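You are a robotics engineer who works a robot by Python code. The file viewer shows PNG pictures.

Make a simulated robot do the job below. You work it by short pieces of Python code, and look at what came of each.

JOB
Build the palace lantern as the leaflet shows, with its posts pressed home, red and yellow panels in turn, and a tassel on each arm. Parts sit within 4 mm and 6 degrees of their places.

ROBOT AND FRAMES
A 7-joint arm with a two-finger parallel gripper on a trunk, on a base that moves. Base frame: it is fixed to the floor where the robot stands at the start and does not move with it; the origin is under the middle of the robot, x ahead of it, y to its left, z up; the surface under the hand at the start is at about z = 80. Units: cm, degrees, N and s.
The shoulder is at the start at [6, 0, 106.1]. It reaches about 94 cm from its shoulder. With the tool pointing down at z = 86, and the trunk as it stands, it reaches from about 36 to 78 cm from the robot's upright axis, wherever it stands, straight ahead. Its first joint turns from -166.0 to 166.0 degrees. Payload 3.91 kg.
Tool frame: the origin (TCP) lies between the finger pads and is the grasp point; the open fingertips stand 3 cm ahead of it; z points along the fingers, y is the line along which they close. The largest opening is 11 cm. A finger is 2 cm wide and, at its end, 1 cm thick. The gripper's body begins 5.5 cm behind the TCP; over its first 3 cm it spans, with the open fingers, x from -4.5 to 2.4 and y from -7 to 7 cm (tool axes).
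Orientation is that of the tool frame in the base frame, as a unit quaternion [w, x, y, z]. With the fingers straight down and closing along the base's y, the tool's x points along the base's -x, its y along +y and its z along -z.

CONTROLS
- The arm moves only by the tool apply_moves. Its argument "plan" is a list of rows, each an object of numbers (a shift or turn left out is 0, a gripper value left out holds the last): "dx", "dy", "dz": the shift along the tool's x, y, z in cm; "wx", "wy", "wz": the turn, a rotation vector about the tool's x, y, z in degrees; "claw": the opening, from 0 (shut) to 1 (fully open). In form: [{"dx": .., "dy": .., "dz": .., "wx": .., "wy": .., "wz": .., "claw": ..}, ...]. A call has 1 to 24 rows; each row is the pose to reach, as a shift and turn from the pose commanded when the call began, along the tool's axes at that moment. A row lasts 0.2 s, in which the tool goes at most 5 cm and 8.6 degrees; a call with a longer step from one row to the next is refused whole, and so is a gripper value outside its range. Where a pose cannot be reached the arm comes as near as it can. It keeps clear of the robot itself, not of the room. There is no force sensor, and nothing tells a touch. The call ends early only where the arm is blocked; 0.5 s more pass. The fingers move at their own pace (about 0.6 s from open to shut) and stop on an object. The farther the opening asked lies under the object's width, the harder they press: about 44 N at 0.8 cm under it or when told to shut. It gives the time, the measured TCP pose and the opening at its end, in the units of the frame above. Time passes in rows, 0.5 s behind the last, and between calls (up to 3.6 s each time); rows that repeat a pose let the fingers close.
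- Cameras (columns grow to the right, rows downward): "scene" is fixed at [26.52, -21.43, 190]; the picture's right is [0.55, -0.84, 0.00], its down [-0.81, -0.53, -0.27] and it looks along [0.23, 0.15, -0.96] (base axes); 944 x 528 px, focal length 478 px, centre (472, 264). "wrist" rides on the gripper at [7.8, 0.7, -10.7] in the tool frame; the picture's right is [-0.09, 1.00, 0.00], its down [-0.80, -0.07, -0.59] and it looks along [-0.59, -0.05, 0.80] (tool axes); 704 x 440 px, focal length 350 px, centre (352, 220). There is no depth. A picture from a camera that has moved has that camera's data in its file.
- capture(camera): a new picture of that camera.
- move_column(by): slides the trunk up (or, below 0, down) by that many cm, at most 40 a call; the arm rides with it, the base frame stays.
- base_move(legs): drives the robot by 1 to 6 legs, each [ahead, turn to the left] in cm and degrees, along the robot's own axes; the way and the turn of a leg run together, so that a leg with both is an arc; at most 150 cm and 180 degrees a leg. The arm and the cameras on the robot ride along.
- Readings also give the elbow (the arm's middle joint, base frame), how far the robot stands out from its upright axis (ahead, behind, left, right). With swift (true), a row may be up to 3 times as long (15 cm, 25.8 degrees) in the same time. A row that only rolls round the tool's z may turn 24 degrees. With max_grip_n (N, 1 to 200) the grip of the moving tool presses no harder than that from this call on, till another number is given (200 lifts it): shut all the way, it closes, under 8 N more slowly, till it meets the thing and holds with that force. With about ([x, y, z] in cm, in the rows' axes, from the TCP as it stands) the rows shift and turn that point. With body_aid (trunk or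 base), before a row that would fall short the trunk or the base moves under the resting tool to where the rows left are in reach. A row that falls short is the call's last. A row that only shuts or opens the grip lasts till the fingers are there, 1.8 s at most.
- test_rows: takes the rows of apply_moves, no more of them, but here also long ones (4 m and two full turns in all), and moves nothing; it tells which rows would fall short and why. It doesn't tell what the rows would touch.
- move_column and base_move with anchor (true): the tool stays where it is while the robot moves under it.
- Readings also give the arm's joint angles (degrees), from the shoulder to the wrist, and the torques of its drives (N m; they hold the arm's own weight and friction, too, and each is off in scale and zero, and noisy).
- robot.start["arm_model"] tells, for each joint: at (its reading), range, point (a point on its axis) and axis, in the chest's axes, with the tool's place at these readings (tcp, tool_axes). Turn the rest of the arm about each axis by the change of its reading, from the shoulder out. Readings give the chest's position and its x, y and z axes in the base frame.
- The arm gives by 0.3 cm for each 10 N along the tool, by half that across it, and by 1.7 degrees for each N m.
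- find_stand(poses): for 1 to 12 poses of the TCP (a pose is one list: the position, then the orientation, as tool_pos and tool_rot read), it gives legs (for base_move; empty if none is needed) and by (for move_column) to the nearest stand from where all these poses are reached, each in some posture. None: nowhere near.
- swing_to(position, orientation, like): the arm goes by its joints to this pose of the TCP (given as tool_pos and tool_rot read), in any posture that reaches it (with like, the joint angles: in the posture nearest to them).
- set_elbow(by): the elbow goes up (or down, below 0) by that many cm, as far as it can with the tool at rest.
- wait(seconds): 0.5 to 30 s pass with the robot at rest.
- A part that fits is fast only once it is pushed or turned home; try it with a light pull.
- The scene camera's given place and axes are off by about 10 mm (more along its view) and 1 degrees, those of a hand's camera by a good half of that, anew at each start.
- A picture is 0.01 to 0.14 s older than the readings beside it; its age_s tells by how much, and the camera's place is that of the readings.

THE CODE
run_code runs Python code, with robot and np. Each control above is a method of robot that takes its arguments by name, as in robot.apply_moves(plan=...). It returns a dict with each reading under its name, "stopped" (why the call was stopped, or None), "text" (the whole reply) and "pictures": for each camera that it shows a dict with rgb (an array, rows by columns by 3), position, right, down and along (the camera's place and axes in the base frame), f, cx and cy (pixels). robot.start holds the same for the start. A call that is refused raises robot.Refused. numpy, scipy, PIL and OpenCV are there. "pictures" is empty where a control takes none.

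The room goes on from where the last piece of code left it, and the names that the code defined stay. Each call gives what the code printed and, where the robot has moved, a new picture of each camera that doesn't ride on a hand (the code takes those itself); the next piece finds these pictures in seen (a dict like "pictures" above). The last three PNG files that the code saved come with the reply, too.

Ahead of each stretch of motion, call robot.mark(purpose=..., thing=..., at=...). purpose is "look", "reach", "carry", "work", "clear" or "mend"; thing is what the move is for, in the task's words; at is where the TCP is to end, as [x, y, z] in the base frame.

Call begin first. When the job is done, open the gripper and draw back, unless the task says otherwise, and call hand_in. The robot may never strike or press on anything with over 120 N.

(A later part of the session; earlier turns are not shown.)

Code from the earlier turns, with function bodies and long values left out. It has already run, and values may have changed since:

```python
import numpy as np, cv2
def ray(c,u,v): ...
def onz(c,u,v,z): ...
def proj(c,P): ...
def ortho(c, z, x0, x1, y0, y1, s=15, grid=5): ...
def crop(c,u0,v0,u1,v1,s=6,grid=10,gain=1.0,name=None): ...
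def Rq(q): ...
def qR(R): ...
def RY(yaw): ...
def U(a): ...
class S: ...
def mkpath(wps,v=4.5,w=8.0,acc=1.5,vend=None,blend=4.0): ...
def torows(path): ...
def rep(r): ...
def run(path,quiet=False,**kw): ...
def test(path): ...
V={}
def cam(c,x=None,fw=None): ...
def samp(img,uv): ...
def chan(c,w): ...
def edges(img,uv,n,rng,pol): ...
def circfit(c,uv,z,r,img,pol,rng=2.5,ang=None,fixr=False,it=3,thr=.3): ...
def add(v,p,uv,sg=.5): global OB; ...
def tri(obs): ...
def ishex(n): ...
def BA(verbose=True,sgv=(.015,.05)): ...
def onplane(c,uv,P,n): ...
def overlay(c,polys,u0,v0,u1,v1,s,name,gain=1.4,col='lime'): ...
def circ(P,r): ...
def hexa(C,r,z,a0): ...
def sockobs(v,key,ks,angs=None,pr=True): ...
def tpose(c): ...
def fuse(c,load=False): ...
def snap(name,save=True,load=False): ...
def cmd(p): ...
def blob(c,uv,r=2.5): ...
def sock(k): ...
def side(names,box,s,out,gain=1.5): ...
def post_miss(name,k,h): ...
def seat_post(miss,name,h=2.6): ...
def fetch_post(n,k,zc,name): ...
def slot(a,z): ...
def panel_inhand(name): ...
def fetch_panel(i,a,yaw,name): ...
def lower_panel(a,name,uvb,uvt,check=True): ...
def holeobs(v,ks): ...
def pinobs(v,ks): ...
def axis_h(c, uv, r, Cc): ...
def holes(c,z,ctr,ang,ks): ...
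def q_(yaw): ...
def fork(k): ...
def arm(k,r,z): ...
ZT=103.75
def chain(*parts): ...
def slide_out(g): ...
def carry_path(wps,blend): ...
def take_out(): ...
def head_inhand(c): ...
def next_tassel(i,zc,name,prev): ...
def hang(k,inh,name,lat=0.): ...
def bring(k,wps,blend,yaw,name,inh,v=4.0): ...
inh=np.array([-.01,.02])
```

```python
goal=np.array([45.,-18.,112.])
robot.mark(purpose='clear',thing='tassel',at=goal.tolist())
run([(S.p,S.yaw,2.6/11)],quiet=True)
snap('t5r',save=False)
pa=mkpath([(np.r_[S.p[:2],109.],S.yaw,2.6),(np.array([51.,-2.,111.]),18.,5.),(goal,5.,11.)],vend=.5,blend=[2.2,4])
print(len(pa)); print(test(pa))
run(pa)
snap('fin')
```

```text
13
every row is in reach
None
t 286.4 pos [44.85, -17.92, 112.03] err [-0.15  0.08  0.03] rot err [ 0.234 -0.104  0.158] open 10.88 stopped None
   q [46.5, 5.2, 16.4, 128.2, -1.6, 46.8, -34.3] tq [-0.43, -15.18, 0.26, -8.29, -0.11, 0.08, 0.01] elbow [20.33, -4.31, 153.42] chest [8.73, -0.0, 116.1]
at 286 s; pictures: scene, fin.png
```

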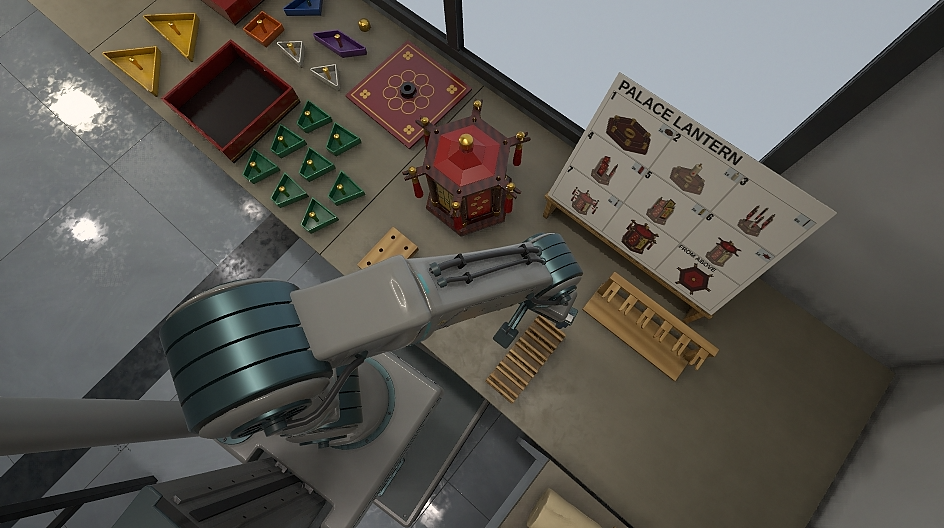

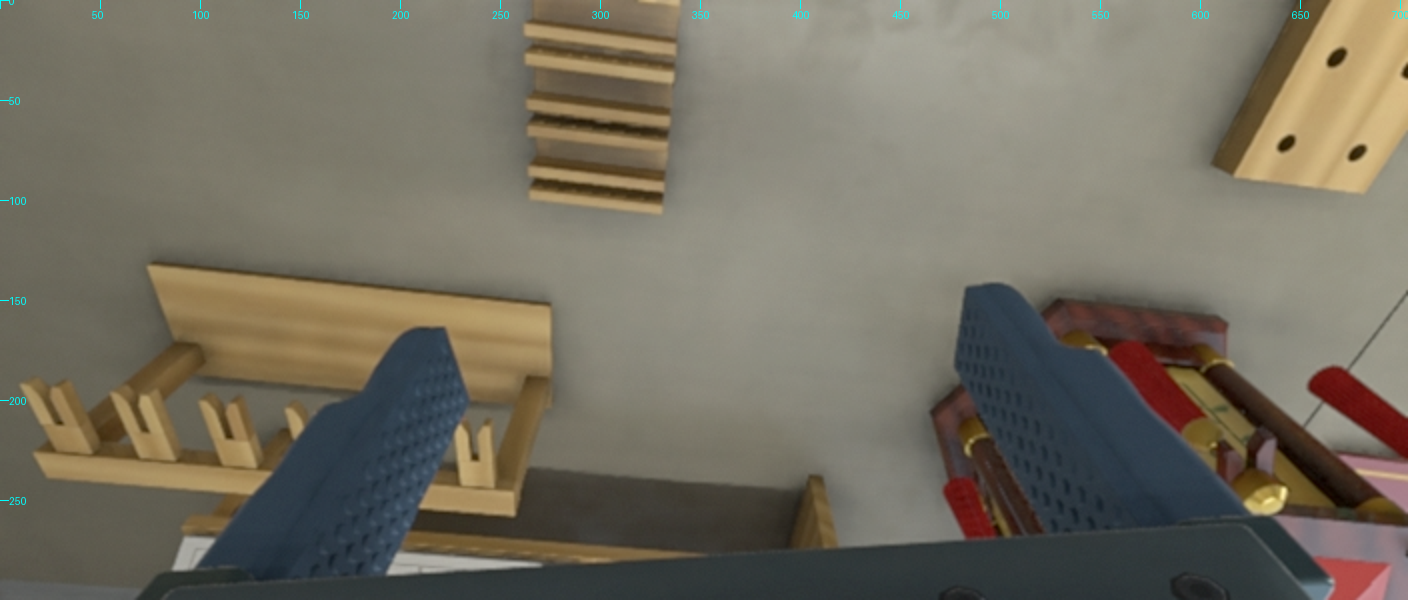

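```python
from PIL import Image
r=robot.capture(camera='scene'); im=r['pictures']['scene']['rgb']
Image.fromarray(im[85:250,385:550]).resize((1155,1155),Image.LANCZOS).save('lantern.png')
Image.fromarray(im[60:330,535:850]).resize((1260,1080),Image.LANCZOS).save('leaflet.png')
snap('t5r2',save=False)
Image.fromarray(V['t5r']['rgb'] if isinstance(V['t5r'],dict) and 'rgb' in V['t5r'] else cam(V['t5r'])['rgb']).crop((150,40,560,290)).resize((1230,750),Image.LANCZOS).save('rel.png')
```

```text
at 286 s; pictures: lantern.png, leaflet.png, rel.png
```

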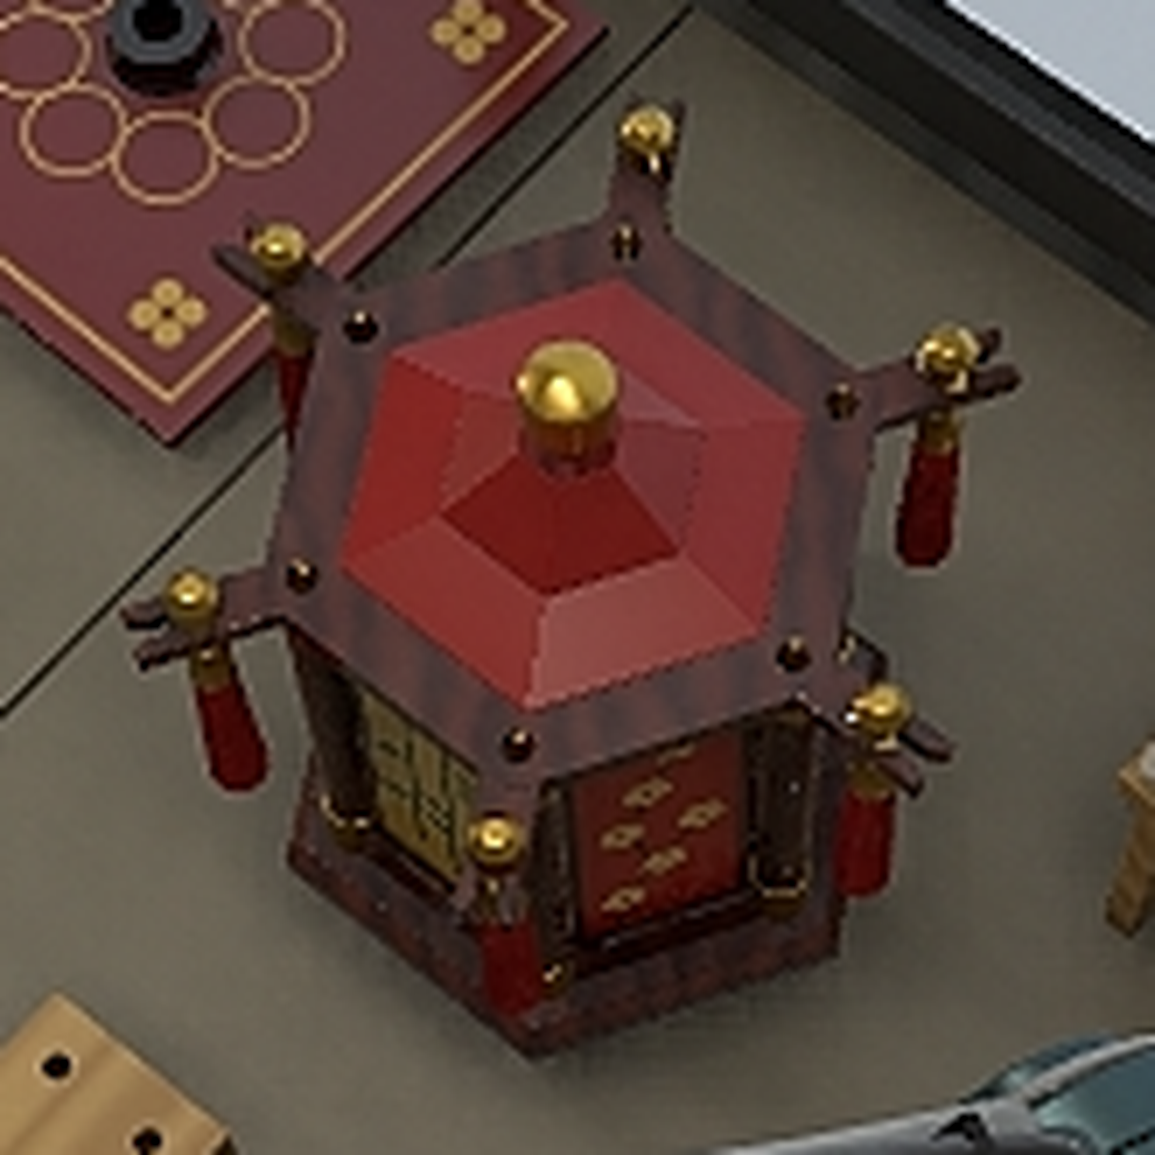

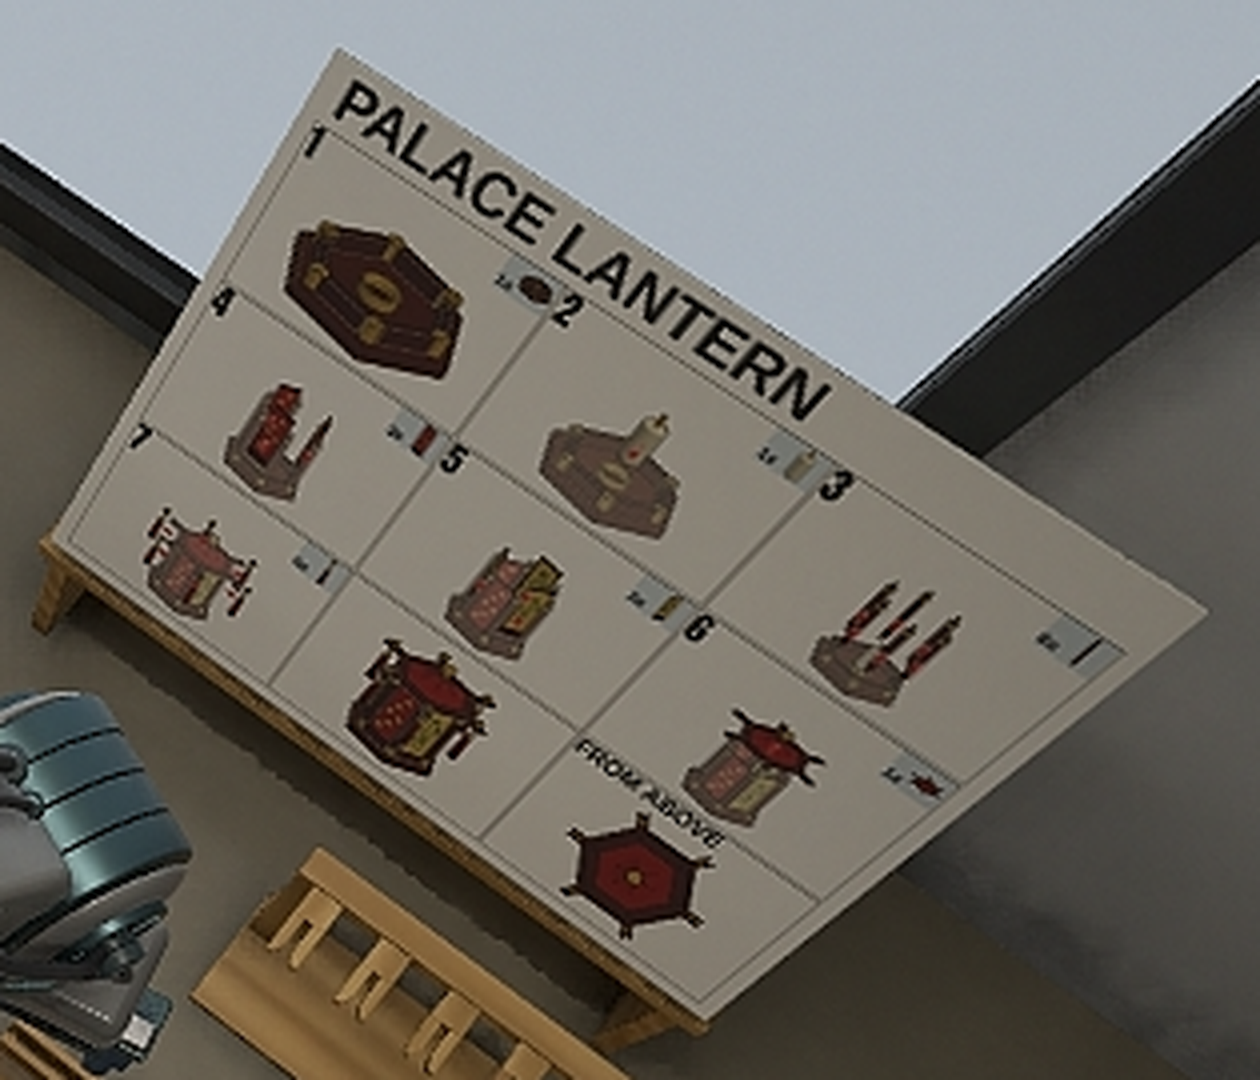

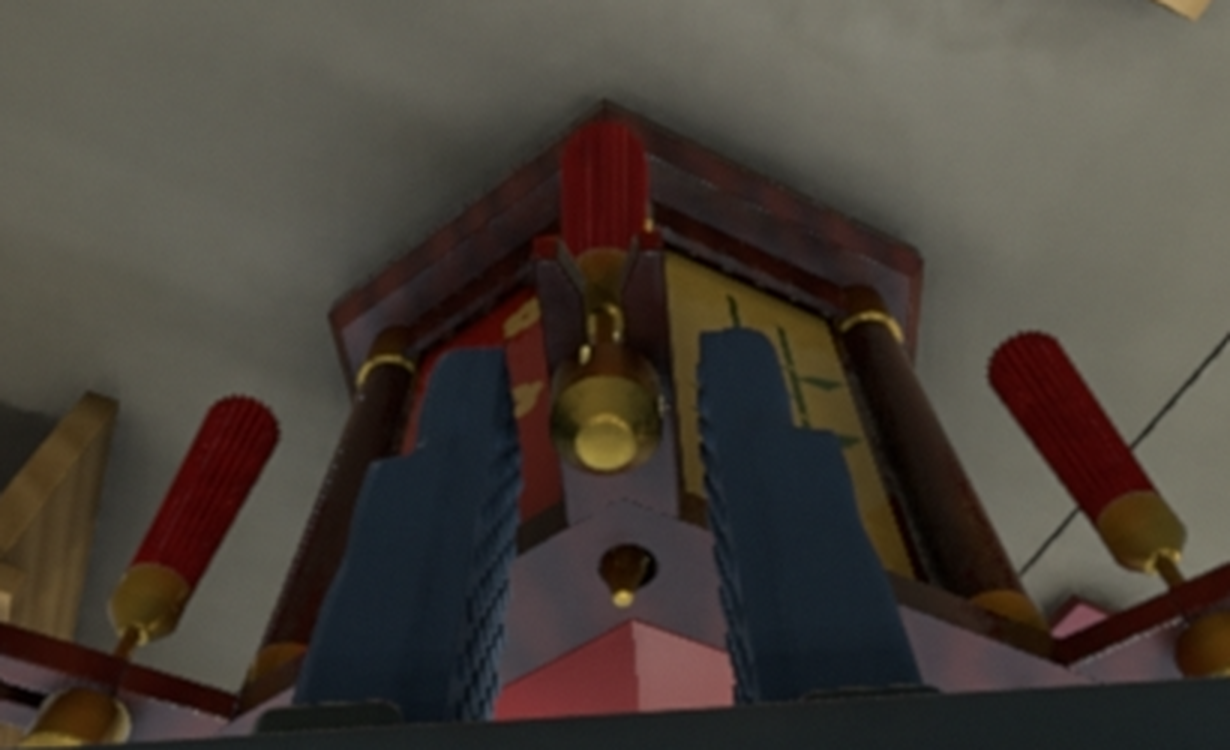

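Request:
hand_in()

```text
Handed in.
```

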